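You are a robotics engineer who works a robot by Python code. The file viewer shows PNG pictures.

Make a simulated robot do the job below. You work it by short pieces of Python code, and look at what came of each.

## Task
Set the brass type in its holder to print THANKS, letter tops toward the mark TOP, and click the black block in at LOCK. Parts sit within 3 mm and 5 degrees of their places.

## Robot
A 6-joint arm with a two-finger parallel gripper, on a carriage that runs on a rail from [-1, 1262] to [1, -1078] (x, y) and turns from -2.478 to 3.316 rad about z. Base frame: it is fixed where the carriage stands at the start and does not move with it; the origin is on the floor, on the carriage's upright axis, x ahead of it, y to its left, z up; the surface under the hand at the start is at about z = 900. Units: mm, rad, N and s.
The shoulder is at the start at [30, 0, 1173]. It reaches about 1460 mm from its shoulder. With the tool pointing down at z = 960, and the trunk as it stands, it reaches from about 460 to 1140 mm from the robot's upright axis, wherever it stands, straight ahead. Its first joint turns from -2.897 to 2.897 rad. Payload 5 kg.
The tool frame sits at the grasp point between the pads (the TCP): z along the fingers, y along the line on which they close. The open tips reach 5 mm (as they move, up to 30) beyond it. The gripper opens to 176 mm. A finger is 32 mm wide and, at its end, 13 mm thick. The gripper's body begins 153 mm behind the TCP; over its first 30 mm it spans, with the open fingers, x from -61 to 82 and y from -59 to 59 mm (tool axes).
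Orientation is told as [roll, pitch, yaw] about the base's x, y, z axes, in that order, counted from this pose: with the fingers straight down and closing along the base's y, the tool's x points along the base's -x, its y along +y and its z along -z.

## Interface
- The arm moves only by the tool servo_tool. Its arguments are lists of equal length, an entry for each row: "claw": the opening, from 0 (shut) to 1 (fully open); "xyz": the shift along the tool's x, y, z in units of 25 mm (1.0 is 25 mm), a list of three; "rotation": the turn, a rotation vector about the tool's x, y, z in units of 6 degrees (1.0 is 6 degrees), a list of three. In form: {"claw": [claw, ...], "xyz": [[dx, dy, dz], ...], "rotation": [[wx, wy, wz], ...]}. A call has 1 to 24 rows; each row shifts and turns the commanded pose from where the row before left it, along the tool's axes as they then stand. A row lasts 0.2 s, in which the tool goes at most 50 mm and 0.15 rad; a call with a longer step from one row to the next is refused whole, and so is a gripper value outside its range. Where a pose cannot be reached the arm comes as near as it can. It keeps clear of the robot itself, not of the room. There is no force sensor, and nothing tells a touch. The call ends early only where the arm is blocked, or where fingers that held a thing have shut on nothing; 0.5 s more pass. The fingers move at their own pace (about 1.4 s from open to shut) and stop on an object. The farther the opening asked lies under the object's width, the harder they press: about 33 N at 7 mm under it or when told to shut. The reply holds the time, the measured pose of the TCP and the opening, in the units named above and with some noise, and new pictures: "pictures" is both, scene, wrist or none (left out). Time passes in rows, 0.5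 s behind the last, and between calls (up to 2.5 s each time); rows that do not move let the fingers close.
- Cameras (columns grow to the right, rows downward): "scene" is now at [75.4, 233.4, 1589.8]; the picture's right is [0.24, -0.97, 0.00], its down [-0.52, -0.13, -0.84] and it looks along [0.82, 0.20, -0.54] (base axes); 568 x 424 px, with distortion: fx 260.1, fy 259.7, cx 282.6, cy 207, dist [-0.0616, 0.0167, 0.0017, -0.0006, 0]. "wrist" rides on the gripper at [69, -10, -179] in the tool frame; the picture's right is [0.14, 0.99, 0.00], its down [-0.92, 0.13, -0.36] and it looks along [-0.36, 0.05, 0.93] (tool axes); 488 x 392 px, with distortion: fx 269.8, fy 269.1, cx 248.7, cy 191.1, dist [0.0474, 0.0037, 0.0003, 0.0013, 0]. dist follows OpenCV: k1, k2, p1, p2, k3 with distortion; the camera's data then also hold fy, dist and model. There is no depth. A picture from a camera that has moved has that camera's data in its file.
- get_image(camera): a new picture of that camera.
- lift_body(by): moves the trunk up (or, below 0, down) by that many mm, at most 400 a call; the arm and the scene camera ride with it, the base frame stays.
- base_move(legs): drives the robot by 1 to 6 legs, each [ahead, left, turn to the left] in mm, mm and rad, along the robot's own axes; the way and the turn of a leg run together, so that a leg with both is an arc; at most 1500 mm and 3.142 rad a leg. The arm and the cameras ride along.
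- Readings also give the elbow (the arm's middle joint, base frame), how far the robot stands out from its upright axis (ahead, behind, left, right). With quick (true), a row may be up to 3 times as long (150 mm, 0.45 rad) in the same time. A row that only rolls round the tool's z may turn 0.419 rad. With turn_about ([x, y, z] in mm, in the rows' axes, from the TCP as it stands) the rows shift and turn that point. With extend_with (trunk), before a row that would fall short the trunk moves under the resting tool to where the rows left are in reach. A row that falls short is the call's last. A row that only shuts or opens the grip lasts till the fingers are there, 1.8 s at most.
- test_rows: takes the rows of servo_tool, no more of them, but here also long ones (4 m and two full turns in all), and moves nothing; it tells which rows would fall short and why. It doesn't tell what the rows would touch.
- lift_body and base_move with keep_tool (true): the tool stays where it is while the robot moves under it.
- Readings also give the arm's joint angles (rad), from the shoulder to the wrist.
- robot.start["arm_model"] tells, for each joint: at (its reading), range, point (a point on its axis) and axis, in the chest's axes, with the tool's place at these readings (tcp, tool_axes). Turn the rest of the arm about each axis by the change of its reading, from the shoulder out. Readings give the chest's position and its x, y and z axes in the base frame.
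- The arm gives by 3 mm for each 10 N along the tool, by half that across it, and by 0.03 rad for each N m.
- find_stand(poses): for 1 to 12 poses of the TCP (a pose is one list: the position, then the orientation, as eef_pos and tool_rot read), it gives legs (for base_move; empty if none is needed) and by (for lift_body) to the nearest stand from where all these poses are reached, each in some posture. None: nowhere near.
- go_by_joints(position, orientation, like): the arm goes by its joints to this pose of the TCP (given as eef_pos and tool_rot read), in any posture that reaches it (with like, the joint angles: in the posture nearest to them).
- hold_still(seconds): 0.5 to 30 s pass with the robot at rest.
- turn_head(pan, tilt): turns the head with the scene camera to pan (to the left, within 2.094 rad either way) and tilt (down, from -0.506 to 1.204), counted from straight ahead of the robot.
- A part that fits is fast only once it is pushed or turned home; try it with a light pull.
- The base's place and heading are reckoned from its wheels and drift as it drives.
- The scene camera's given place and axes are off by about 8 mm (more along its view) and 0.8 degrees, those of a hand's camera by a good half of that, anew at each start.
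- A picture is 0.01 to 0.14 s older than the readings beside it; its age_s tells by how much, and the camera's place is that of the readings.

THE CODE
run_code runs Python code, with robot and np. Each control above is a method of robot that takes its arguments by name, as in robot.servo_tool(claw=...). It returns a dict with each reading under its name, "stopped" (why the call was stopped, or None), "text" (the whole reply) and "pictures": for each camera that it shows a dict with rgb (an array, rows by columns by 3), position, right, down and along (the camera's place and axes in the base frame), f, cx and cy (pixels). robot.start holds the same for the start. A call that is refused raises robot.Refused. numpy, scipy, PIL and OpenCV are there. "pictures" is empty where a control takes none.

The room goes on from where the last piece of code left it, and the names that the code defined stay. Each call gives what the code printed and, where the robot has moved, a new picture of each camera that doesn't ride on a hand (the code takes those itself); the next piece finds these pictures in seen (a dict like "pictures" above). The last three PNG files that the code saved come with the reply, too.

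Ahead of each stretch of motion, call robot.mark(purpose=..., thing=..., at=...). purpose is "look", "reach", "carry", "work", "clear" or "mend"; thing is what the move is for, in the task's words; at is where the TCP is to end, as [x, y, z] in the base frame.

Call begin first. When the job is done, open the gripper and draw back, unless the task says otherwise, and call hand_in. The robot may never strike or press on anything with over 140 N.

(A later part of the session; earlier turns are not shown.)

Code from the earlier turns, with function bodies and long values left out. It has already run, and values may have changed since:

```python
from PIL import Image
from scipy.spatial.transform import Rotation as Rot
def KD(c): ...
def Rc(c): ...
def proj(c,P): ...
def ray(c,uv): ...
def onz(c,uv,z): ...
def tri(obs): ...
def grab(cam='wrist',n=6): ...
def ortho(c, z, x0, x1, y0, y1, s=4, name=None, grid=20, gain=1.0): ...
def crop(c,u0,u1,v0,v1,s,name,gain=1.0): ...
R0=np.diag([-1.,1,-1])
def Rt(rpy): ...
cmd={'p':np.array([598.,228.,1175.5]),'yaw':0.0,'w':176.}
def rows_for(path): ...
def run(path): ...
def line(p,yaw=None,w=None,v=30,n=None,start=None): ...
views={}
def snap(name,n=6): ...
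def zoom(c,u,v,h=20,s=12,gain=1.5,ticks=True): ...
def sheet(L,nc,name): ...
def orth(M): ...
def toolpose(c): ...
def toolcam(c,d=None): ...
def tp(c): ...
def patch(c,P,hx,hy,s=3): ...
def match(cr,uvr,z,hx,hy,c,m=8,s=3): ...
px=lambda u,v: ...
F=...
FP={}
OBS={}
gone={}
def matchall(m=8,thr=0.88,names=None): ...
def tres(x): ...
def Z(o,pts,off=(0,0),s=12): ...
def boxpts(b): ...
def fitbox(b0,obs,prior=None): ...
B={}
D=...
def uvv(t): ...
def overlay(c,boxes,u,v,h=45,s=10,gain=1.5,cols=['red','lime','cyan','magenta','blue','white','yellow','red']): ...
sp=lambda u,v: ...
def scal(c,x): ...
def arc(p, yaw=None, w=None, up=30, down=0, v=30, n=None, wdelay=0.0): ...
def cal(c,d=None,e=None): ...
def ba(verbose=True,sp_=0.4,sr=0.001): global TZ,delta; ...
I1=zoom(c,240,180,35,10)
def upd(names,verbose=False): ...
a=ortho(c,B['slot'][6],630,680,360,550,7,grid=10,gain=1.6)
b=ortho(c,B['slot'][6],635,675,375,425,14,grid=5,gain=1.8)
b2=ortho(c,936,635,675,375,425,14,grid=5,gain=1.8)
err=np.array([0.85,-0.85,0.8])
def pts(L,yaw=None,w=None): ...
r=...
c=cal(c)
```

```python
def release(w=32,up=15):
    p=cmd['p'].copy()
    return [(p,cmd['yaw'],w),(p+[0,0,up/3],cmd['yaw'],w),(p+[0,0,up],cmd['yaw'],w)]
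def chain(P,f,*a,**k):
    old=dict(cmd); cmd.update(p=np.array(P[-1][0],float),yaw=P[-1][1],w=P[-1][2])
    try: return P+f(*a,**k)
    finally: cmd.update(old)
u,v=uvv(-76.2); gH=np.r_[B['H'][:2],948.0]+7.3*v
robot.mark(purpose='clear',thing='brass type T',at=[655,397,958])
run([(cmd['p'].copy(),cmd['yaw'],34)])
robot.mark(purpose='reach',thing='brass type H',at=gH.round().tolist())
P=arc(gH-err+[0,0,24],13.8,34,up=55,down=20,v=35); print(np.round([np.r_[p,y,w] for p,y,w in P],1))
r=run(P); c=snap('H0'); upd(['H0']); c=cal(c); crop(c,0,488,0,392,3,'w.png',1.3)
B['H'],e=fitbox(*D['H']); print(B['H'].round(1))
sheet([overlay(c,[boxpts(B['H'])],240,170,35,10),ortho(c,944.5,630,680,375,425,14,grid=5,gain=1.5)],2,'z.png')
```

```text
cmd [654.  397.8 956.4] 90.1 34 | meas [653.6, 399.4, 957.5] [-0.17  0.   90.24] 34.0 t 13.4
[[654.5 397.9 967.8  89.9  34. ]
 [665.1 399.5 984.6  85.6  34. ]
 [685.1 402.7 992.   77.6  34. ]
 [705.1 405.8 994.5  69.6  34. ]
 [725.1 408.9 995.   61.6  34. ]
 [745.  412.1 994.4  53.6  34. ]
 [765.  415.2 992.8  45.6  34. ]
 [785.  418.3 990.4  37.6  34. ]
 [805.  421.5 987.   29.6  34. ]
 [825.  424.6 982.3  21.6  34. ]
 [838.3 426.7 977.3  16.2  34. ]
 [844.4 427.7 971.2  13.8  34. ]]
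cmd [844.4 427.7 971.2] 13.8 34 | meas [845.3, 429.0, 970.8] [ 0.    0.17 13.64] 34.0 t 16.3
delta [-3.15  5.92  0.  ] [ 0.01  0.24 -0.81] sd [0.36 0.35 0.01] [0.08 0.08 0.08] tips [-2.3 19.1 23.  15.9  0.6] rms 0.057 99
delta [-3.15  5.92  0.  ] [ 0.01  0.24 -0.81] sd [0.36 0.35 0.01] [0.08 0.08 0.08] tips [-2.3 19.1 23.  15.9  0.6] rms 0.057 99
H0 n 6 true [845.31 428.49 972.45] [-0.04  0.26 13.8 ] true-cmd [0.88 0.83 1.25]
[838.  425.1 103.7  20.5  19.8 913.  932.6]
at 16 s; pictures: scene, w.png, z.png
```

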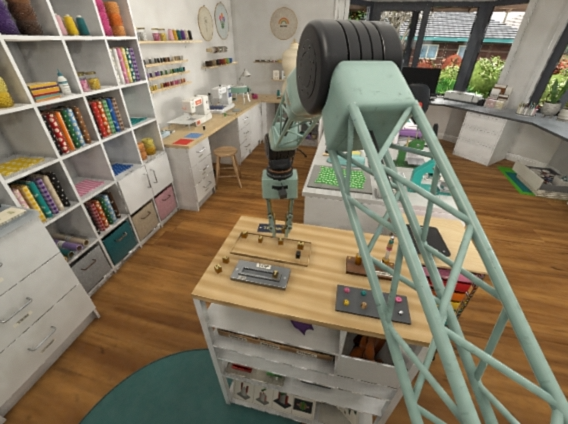

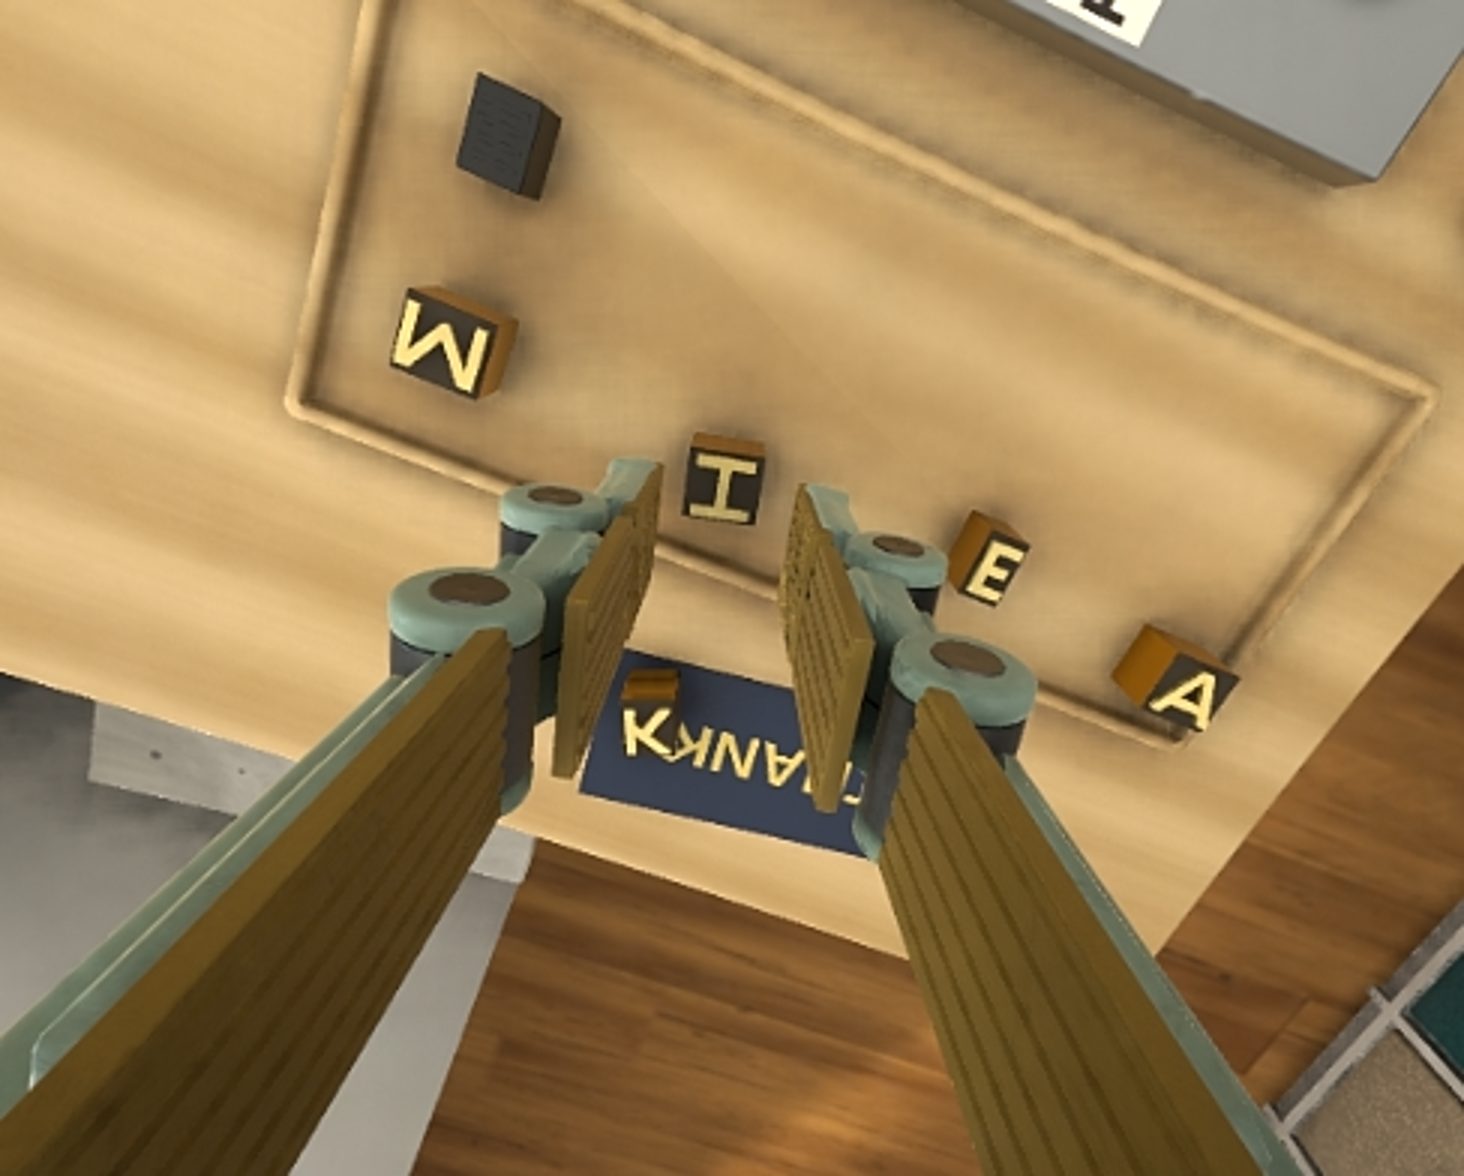

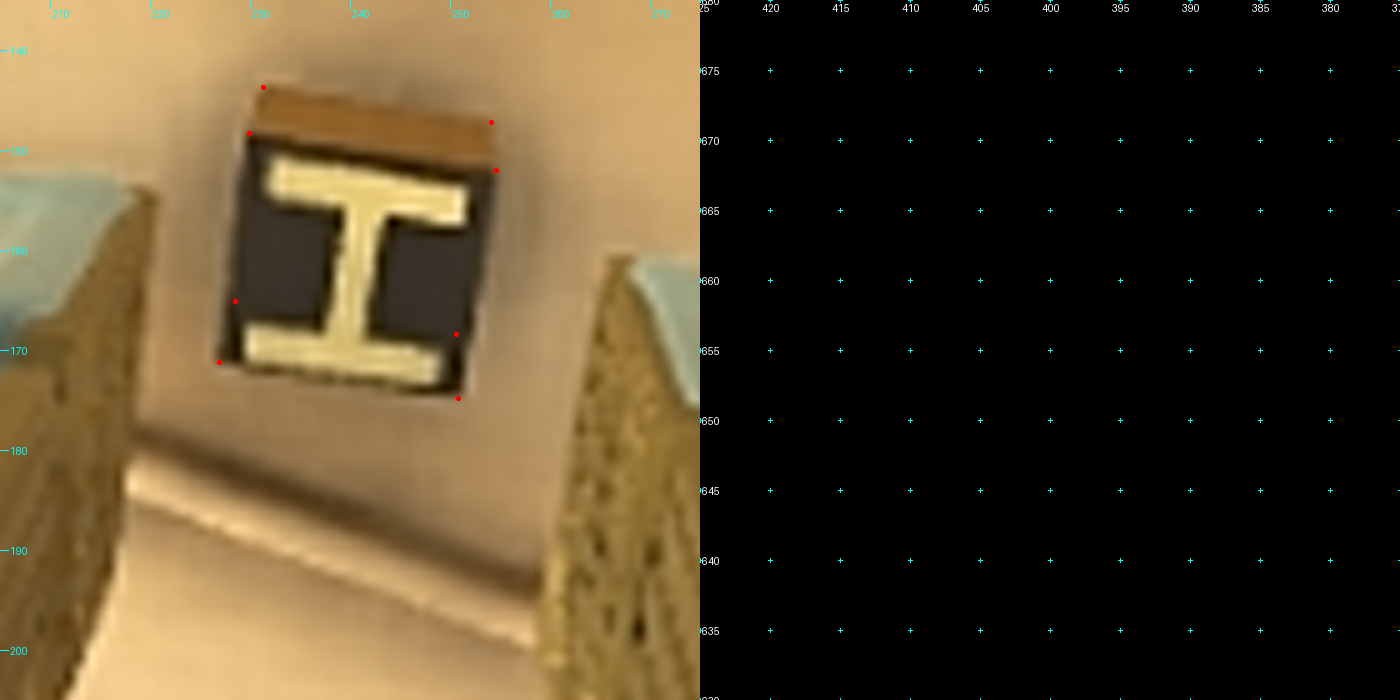

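```python
def present(f,c):
    rv,uv,z,hx,hy=F[f]; q,sc=match(cal(views[rv]),uv,FP[f][2],hx,hy,cal(c),4)
    if q is None: print(f,'not found'); return False
    P=onz(cal(c),q,FP[f][2])[0]; cc=cal(c); print(f,'score',round(float(sc),2),'in tool',(cc['tR'].T@(P-cc['tp'])).round(1)); return sc>0.85
r=run(line(gH-[0.85,0.2,1.0]+[-0.2,0,0],13.7,v=13))
c=snap('H1')
if present('H',c):
    gone['H']=len(views)
    r=run([(cmd['p'].copy(),cmd['yaw'],12.5)]); c=snap('H2')
    if 19<r['width']<21.5:
        robot.mark(purpose='carry',thing='brass type H',at=[655,422,958])
        P=arc([654.0,424.5,983],90.1,up=66,down=14,v=32); print(np.round([np.r_[p,y,w] for p,y,w in P],1))
        r=run(P); c=snap('H3'); upd(['H1','H2','H3']); c=cal(c)
        sheet([zoom(views['H2'],240,170,35,10,1.8),zoom(c,240,170,35,10,1.8),ortho(c,942.8,635,675,385,435,14,grid=5,gain=1.8),ortho(c,c['tp'][2]-15.2,635,675,385,435,14,grid=5,gain=1.8)],2,'z.png')
        ortho(c,931,630,680,360,550,7,'o.png',grid=10,gain=1.6)
```

```text
cmd [844.2 426.6 947. ] 13.7 34 | meas [845.1, 427.3, 949.7] [ 0.06  0.29 13.81] 34.0 t 17.4
H score 0.98 in tool [ 6.7  1.6 14.7]
cmd [844.2 426.6 947. ] 13.7 12.5 | meas [845.1, 427.4, 949.6] [ 0.06  0.17 13.81] 21.0 t 18.1
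[[844.  426.6 957.6  13.8  12.5]
 [837.1 426.5 977.4  16.6  12.5]
 [816.7 426.3 990.1  24.8  12.5]
 [796.3 426.1 994.9  32.9  12.5]
 [775.9 425.8 997.1  41.1  12.5]
 [755.6 425.6 997.8  49.3  12.5]
 [735.2 425.4 997.5  57.5  12.5]
 [714.8 425.2 996.3  65.7  12.5]
 [694.4 424.9 994.2  73.9  12.5]
 [674.  424.7 991.   82.1  12.5]
 [660.5 424.6 987.4  87.5  12.5]
 [654.  424.5 983.   90.1  12.5]]
cmd [654.  424.5 983. ] 90.1 12.5 | meas [653.1, 424.5, 983.2] [ 0.17  0.   90.01] 21.0 t 20.9
delta [-3.31  5.86  0.  ] [-0.01  0.27 -0.82] sd [0.33 0.32 0.01] [0.07 0.07 0.08] tips [-2.4 19.  22.9 15.8  0.5] rms 0.066 117
delta [-3.31  5.86  0.  ] [-0.01  0.27 -0.82] sd [0.33 0.32 0.01] [0.07 0.07 0.08] tips [-2.4 19.  22.9 15.8  0.5] rms 0.066 117
H1 n 6 true [844.89 425.97 948.93] [-0.04  0.09 13.8 ] true-cmd [ 0.67 -0.64  1.93]
H2 n 6 true [844.55 426.13 948.91] [-0.04  0.04 13.77] true-cmd [ 0.32 -0.47  1.91]
H3 n 6 true [653.94 424.99 983.9 ] [5.000e-02 2.000e-02 8.998e+01] true-cmd [-0.06  0.49  0.9 ]
at 21 s; pictures: scene, z.png, o.png
```

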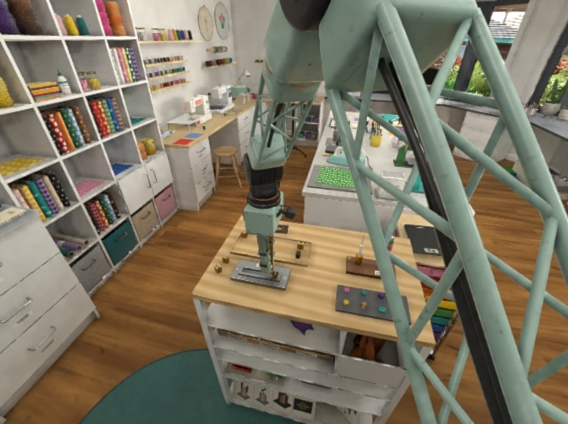

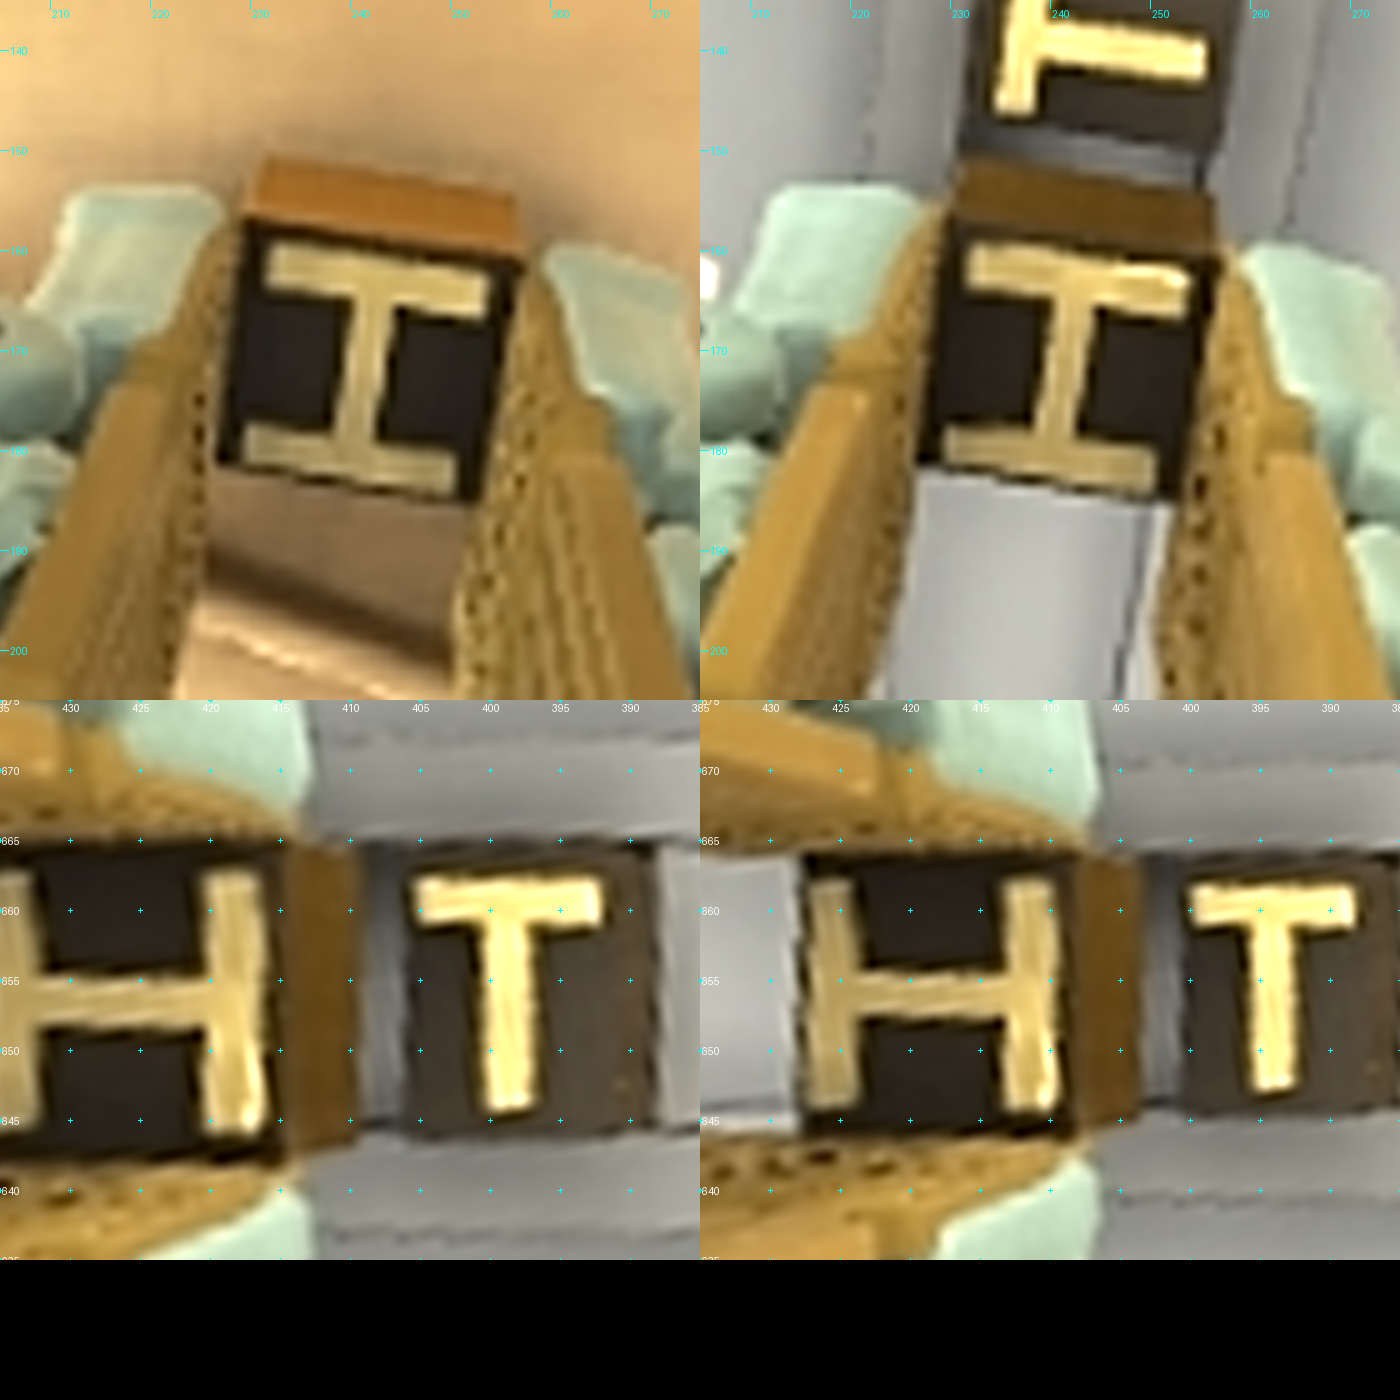

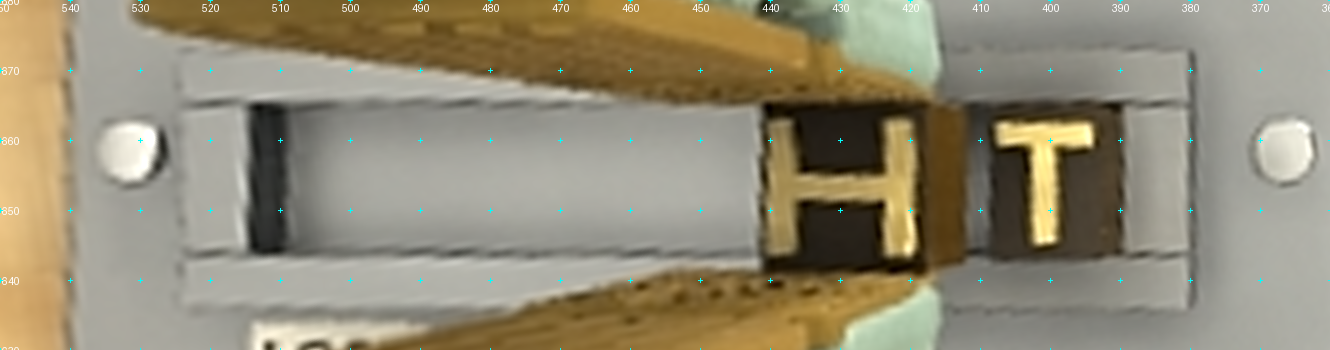

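```python
r=run(pts([(654.3,424.1,980.5),(654.4,423.9,975),(654.4,423.9,969.5),(654.4,423.9,965.5),(654.4,423.5,961.5),(654.4,422.4,959.3),(654.4,421.5,958.4)],90.15))
c=snap('H4'); upd(['H4']); c=cal(c)
sheet([zoom(c,240,165,35,10,1.8),ortho(c,942.8,635,675,385,435,14,grid=5,gain=1.8)],2,'z.png')
```

```text
cmd [654.4 421.5 958.4] 90.2 12.5 | meas [654.9, 421.5, 959.3] [ 1.700e-01 -6.000e-02  9.001e+01] 21.0 t 22.6
delta [-3.29  5.79  0.  ] [-0.03  0.28 -0.81] sd [0.33 0.3  0.01] [0.07 0.07 0.07] tips [-2.4 19.1 23.  15.8  0.6] rms 0.066 122
delta [-3.29  5.79  0.  ] [-0.03  0.28 -0.81] sd [0.33 0.3  0.01] [0.07 0.07 0.07] tips [-2.4 19.1 23.  15.8  0.6] rms 0.066 122
H4 n 5 true [654.87 421.98 960.21] [ 0.27 -0.1  89.92] true-cmd [0.47 0.48 1.81]
at 23 s; pictures: scene, z.png
```

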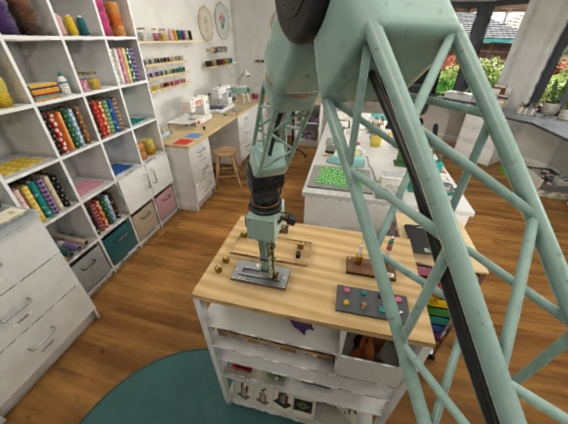

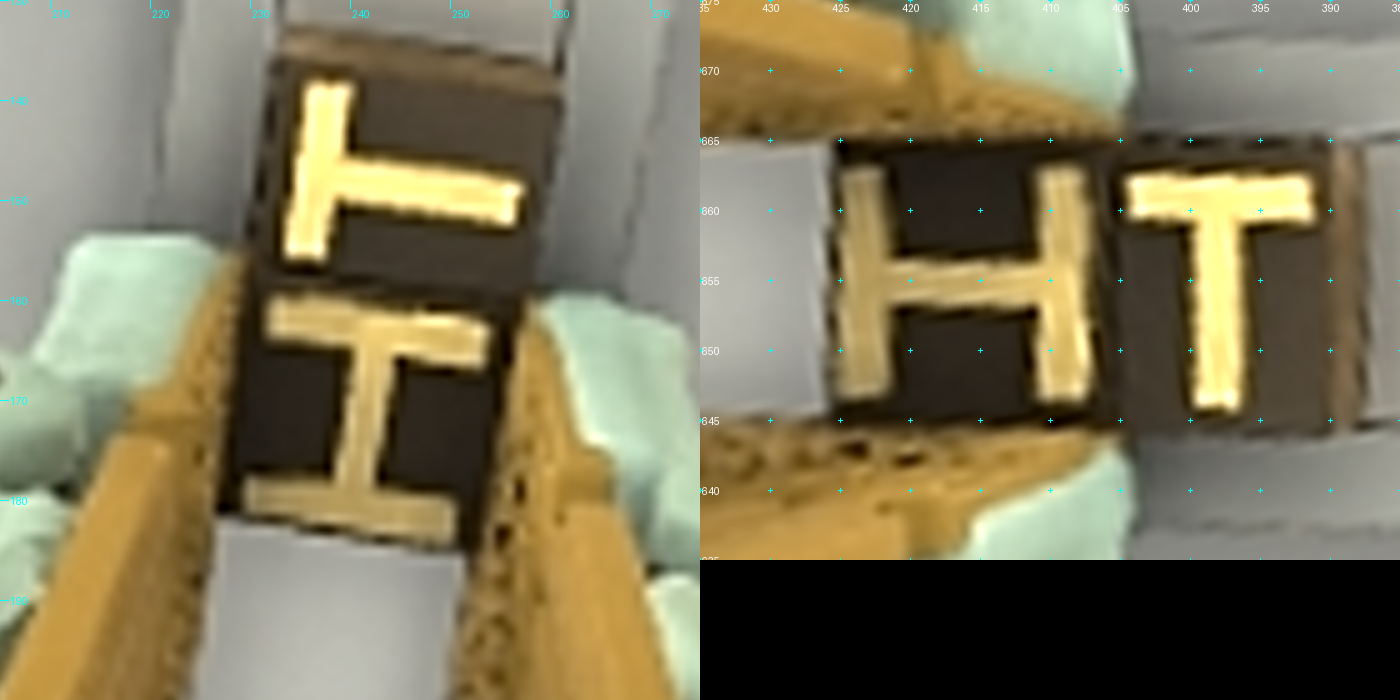

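```python
B['A'],e=fitbox(*D['A']); print(B['A'].round(1),FP['A'])
u,v=uvv(179.1); gA=np.r_[844.2,578.5,948.0]+6.5*v; err=np.array([0.6,0,1.4])
robot.mark(purpose='clear',thing='brass type H',at=[655,422,959])
run([(cmd['p'].copy(),cmd['yaw'],34)])
robot.mark(purpose='reach',thing='brass type A',at=gA.round().tolist())
P=arc(gA-err+[0,0,24],89.1,34,up=62,down=22,v=35); print(np.round([np.r_[p,y,w] for p,y,w in P],1))
r=run(P); c=snap('A0'); upd(['A0']); c=cal(c); crop(c,0,488,0,392,3,'w.png',1.3)
I=overlay(c,[boxpts(B['A'])],240,175,35,10); print(I.info)
sheet([I,ortho(c,932.6,824,864,558,598,14,grid=5,gain=1.5)],2,'z.png')
```

```text
[843.4 579.6 179.1  20.6  20.9 912.1 932.6] [844.58691184 577.78508888 934.94146072]
cmd [654.4 421.5 958.4] 90.2 34 | meas [654.9, 421.1, 959.4] [ 0.23 -0.17 89.9 ] 34.4 t 23.1
[[ 654.8  421.8  969.7   90.1   34. ]
 [ 663.5  428.8  988.4   90.1   34. ]
 [ 688.7  448.8  998.3   90.    34. ]
 [ 715.1  469.8 1000.3   89.8   34. ]
 [ 741.6  490.9  999.2   89.7   34. ]
 [ 768.   511.9  996.1   89.5   34. ]
 [ 794.3  532.9  991.4   89.4   34. ]
 [ 820.3  553.5  984.7   89.2   34. ]
 [ 837.1  566.9  977.7   89.1   34. ]
 [ 843.5  572.   970.6   89.1   34. ]]
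cmd [843.5 572.  970.6] 89.1 34 | meas [844.5, 572.4, 972.0] [6.000e-02 1.100e-01 8.892e+01] 33.7 t 25.6
delta [-3.15  5.76  0.  ] [-0.04  0.22 -0.8 ] sd [0.31 0.29 0.01] [0.07 0.07 0.07] tips [-2.5 18.9 22.8 15.8  0.5] rms 0.079 131
delta [-3.16  5.81  0.  ] [-0.03  0.22 -0.8 ] sd [0.31 0.3  0.01] [0.07 0.07 0.07] tips [-2.5 18.9 22.8 15.8  0.5] rms 0.078 130
A0 n 8 true [843.58 571.31 971.79] [ 0.38  0.1  88.95] true-cmd [ 0.08 -0.69  1.19]
{'o': (205, 140, 10)}
at 26 s; pictures: scene, w.png, z.png
```

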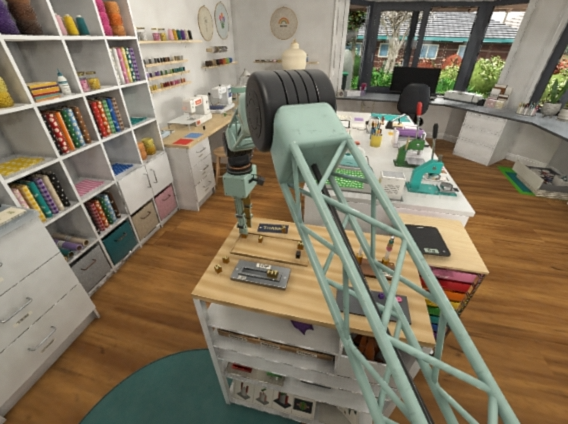

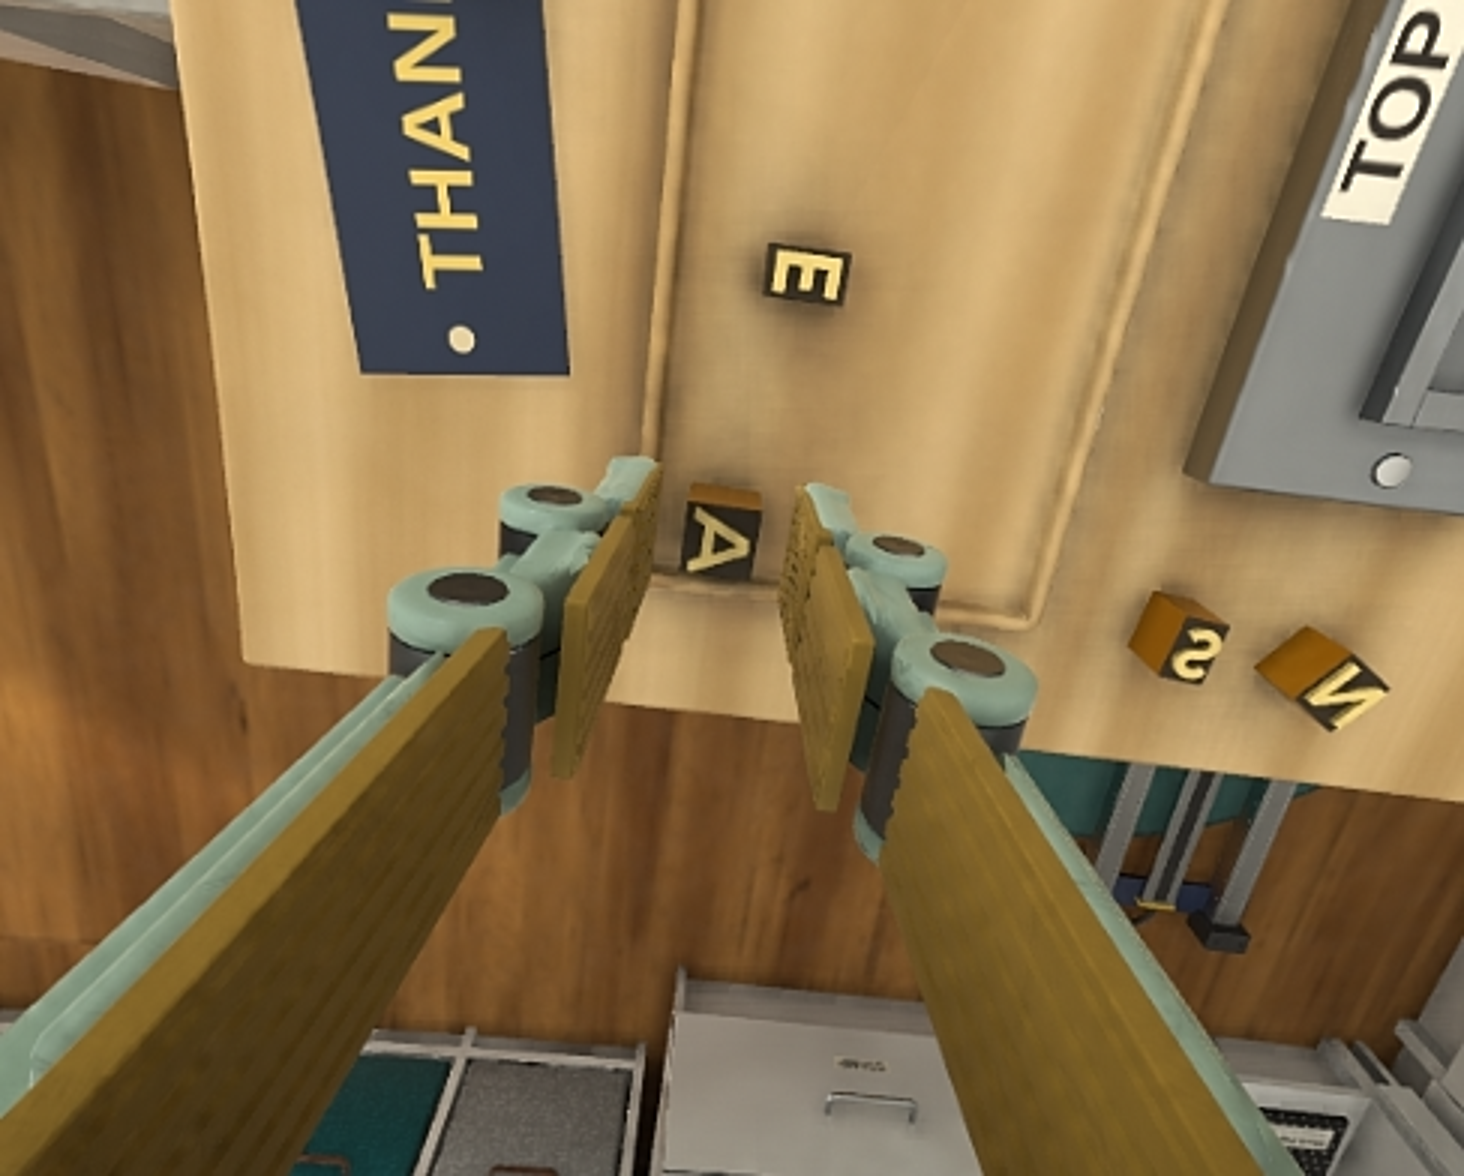

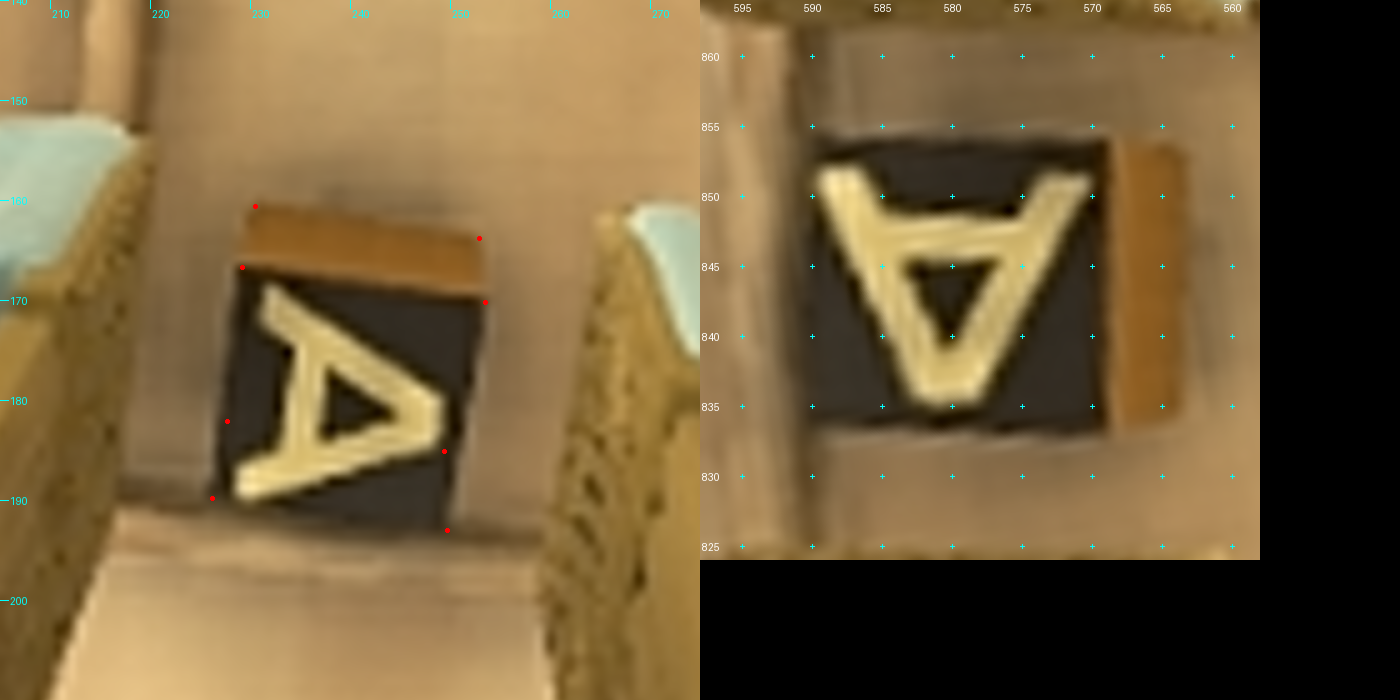

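```python
r=run(line([843.3,573.0,946.8],89.1,v=13))
c=snap('A1')
if present('A',c):
    gone['A']=len(views)
    r=run([(cmd['p'].copy(),cmd['yaw'],12.5)]); c=snap('A2')
    if 19<r['width']<21.8:
        robot.mark(purpose='carry',thing='brass type A',at=[655,443,958])
        y0=cmd['yaw']; P=arc([654.4,446.0,982],y0,up=66,down=14,n=24)
        k=np.r_[.1,.6,np.ones(20),.7,.35]; k=np.cumsum(k)/k.sum()
        P=[(p,y0+(-89.9-y0)*kk,w) for (p,_,w),kk in zip(P,k)]; print(np.round([np.r_[p,y,w] for p,y,w in P],1)[::3])
        r=run(P); c=snap('A3'); upd(['A1','A2','A3']); c=cal(c); zt=c['tp'][2]-(cal(views['A2'])['tp'][2]-932.7)
        sheet([zoom(views['A2'],240,190,35,10,1.8),zoom(c,240,190,35,10,1.8),ortho(c,942.8,635,675,405,455,14,grid=5,gain=1.8),ortho(c,zt,635,675,405,455,14,grid=5,gain=1.8)],2,'z.png')
        ortho(c,931,630,680,360,550,7,'o.png',grid=10,gain=1.6); crop(c,0,488,0,392,3,'w.png',1.3)
```

```text
cmd [843.3 573.  946.8] 89.1 34 | meas [842.3, 572.9, 947.2] [0.000e+00 6.000e-02 8.892e+01] 33.7 t 26.6
A score 0.97 in tool [-5.2 -1.  12.7]
cmd [843.3 573.  946.8] 89.1 12.5 | meas [842.4, 572.9, 947.1] [0.000e+00 6.000e-02 8.892e+01] 21.0 t 27.3
[[843.3 573.  950.7  88.3  12.5]
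 [834.6 567.2 979.   66.9  12.5]
 [807.9 549.2 992.2  42.2  12.5]
 [778.9 529.7 996.4  17.5  12.5]
 [749.8 510.1 997.2  -7.2  12.5]
 [720.6 490.5 996.  -31.9  12.5]
 [691.5 471.  992.9 -56.6  12.5]
 [662.8 451.6 987.1 -81.3  12.5]]
cmd [654.4 446.  982. ] -89.9 12.5 | meas [655.8, 447.2, 982.8] [ -0.34  -0.23 -89.73] 21.0 t 32.6
delta [-3.    5.76  0.  ] [-0.05  0.17 -0.78] sd [0.26 0.24 0.01] [0.05 0.05 0.07] tips [-2.6 18.7 22.6 15.8  0.5] rms 0.08 151
delta [-3.01  5.76  0.  ] [-0.05  0.17 -0.78] sd [0.26 0.24 0.01] [0.05 0.05 0.07] tips [-2.6 18.7 22.6 15.8  0.5] rms 0.078 151
A1 n 8 true [843.81 572.89 947.09] [ 5.000e-02 -2.000e-02  8.899e+01] true-cmd [ 0.51 -0.11  0.29]
A2 n 7 true [843.56 572.72 947.84] [-3.0e-02 -2.0e-02  8.9e+01] true-cmd [ 0.26 -0.28  1.04]
A3 n 6 true [656.22 445.69 983.27] [ -0.35  -0.28 -89.68] true-cmd [ 1.82 -0.31  1.27]
at 33 s; pictures: scene, z.png, o.png, w.png
```

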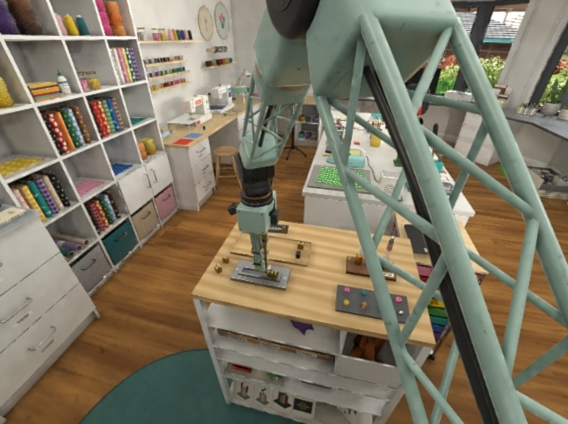

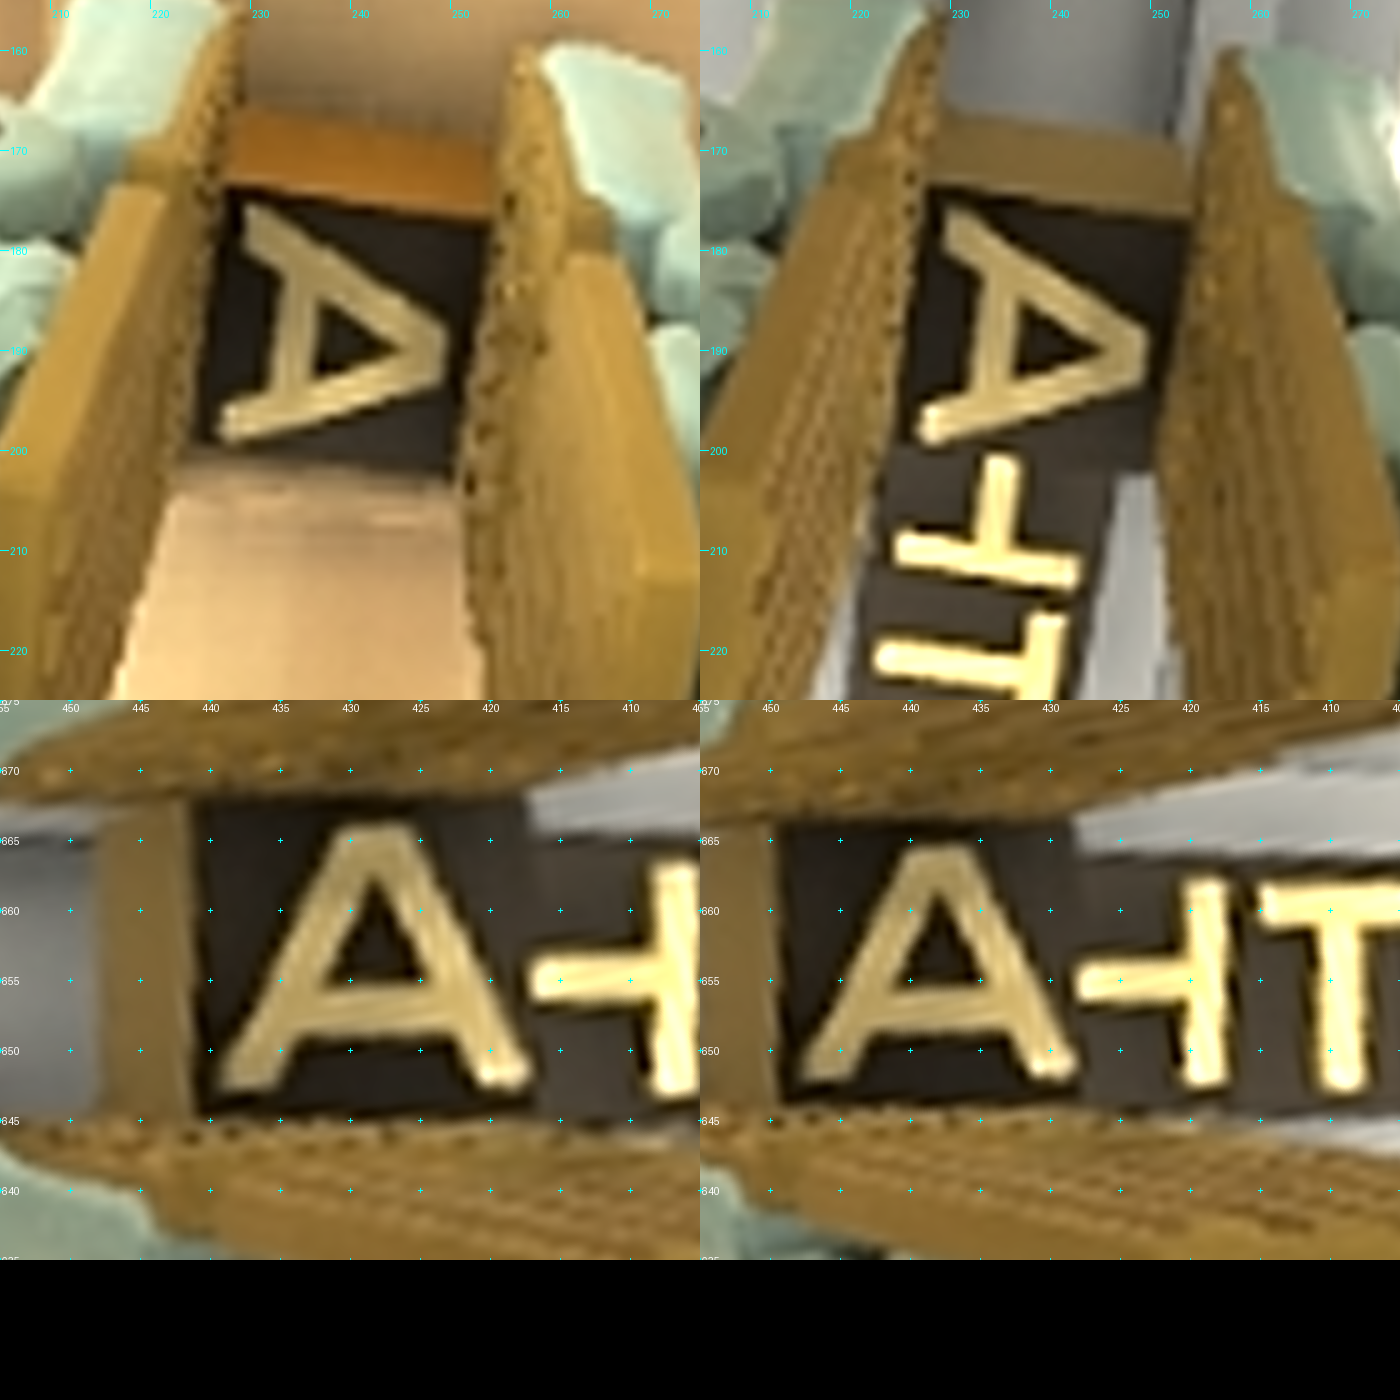

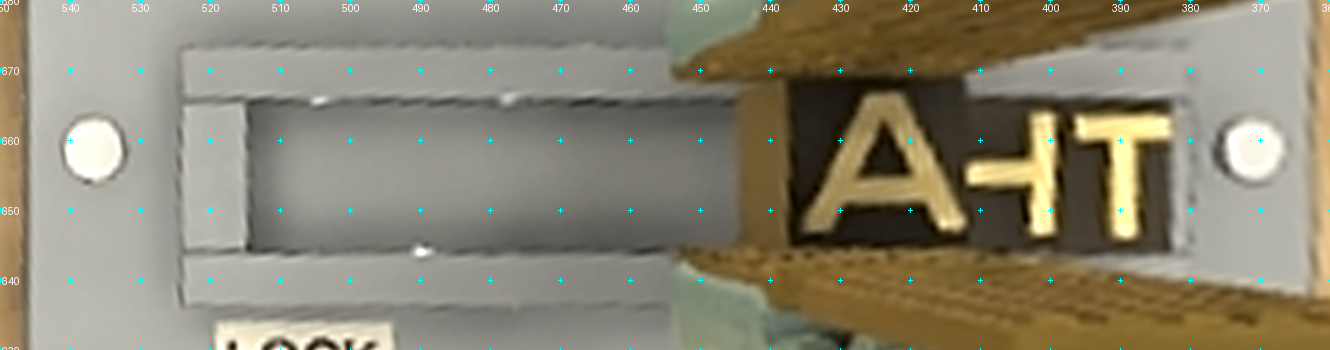

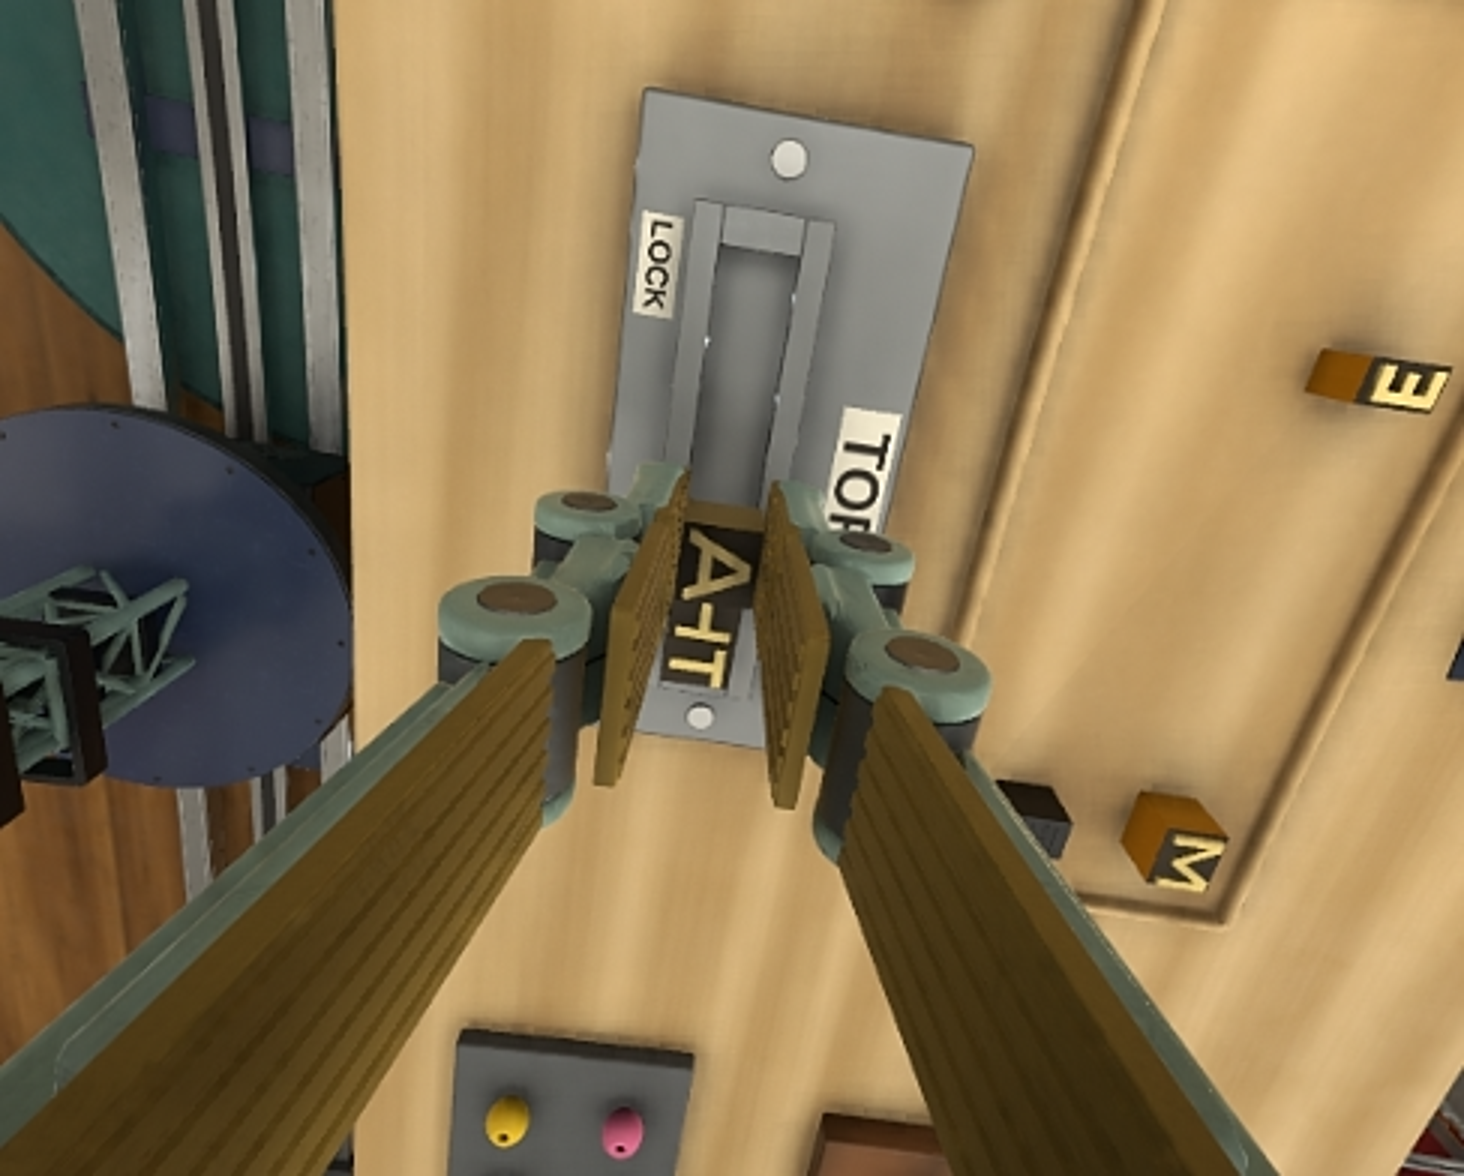

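```python
r=run(pts([(654.1,445.9,979),(653.7,445.7,973.5),(653.6,445.6,969),(653.6,445.6,967.2)],-90.1))
def check(name,gname,yc,ztop=932.7):
    c=snap(name); upd([name]); c=cal(c); zt=c['tp'][2]-(cal(views[gname])['tp'][2]-ztop); print('piece top',zt)
    a=ortho(c,931.2,635,675,yc-50,yc+50,14,grid=5,gain=1.8)
    I=Image.new('RGB',(1400,1120)); I.paste(a,(0,0)); I.paste(ortho(c,942.8,635,675,yc-30,yc+20,14,grid=5,gain=1.8),(0,560)); I.paste(ortho(c,zt,635,675,yc-25,yc+25,14,grid=5,gain=1.8),(700,560)); I.save('z.png')
    return c
c=check('A4','A2',440)
```

```text
cmd [653.6 445.6 967.2] -90.1 12.5 | meas [654.1, 446.1, 967.4] [-2.30e-01 -6.00e-02 -9.03e+01] 21.0 t 33.8
delta [-3.02  5.79  0.  ] [-0.04  0.16 -0.78] sd [0.26 0.23 0.01] [0.05 0.05 0.07] tips [-2.7 18.5 22.4 15.8  0.4] rms 0.078 156
delta [-3.02  5.79  0.  ] [-0.04  0.16 -0.78] sd [0.26 0.23 0.01] [0.05 0.05 0.07] tips [-2.7 18.5 22.4 15.8  0.4] rms 0.078 156
A4 n 5 true [654.06 445.26 967.83] [ -0.12  -0.24 -90.25] true-cmd [ 0.46 -0.34  0.63]
piece top 952.6927336452143
at 34 s; pictures: scene, z.png
```

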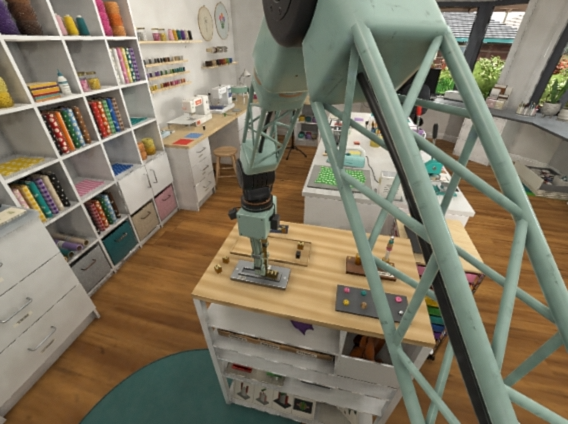

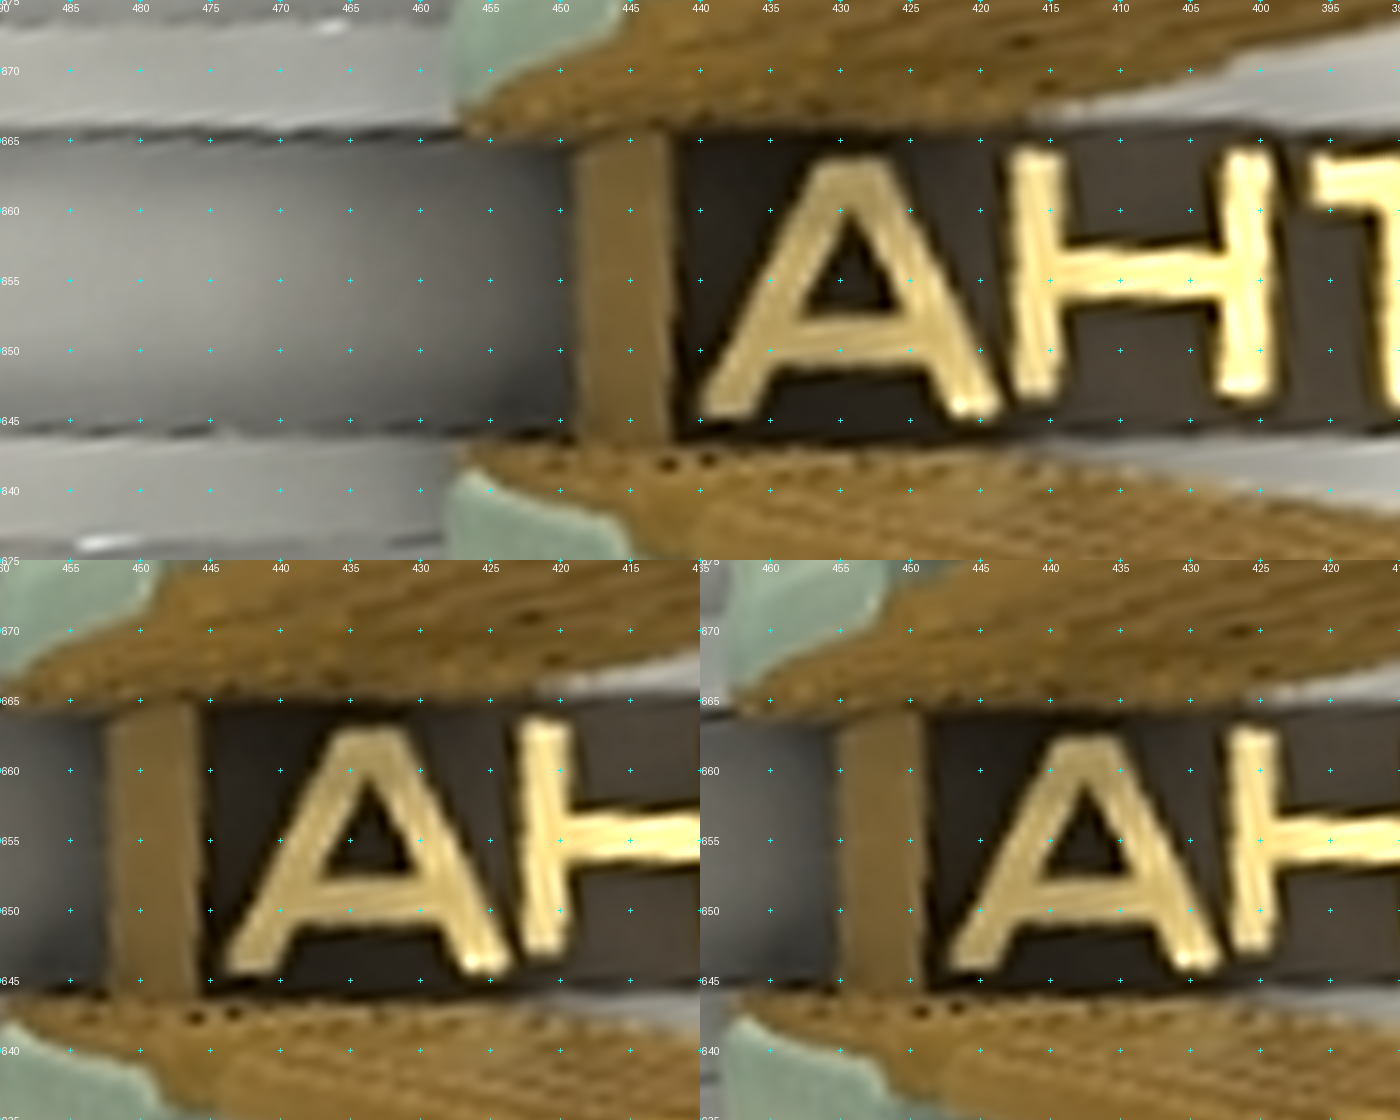

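```python
r=run(pts([(654.15,445.5,966.3),(654.15,445.3,963.5),(654.15,444.6,960),(654.15,443.5,958.2),(654.15,442.6,957.3)],-90.0))
c=check('A5','A2',440)
```

```text
cmd [654.2 442.6 957.3] -90.0 12.5 | meas [654.1, 442.5, 959.7] [-2.300e-01 -6.000e-02 -9.024e+01] 21.0 t 34.9
delta [-2.94  5.71  0.  ] [-0.06  0.15 -0.79] sd [0.25 0.22 0.01] [0.05 0.05 0.07] tips [-2.6 18.7 22.6 15.8  0.5] rms 0.078 161
delta [-2.93  5.71  0.  ] [-0.06  0.15 -0.79] sd [0.25 0.22 0.01] [0.05 0.05 0.07] tips [-2.6 18.7 22.6 15.8  0.5] rms 0.078 161
A5 n 5 true [654.83 442.97 959.39] [ -0.21  -0.22 -90.21] true-cmd [0.68 0.37 2.09]
piece top 944.2888038373986
at 35 s; pictures: scene, z.png
```

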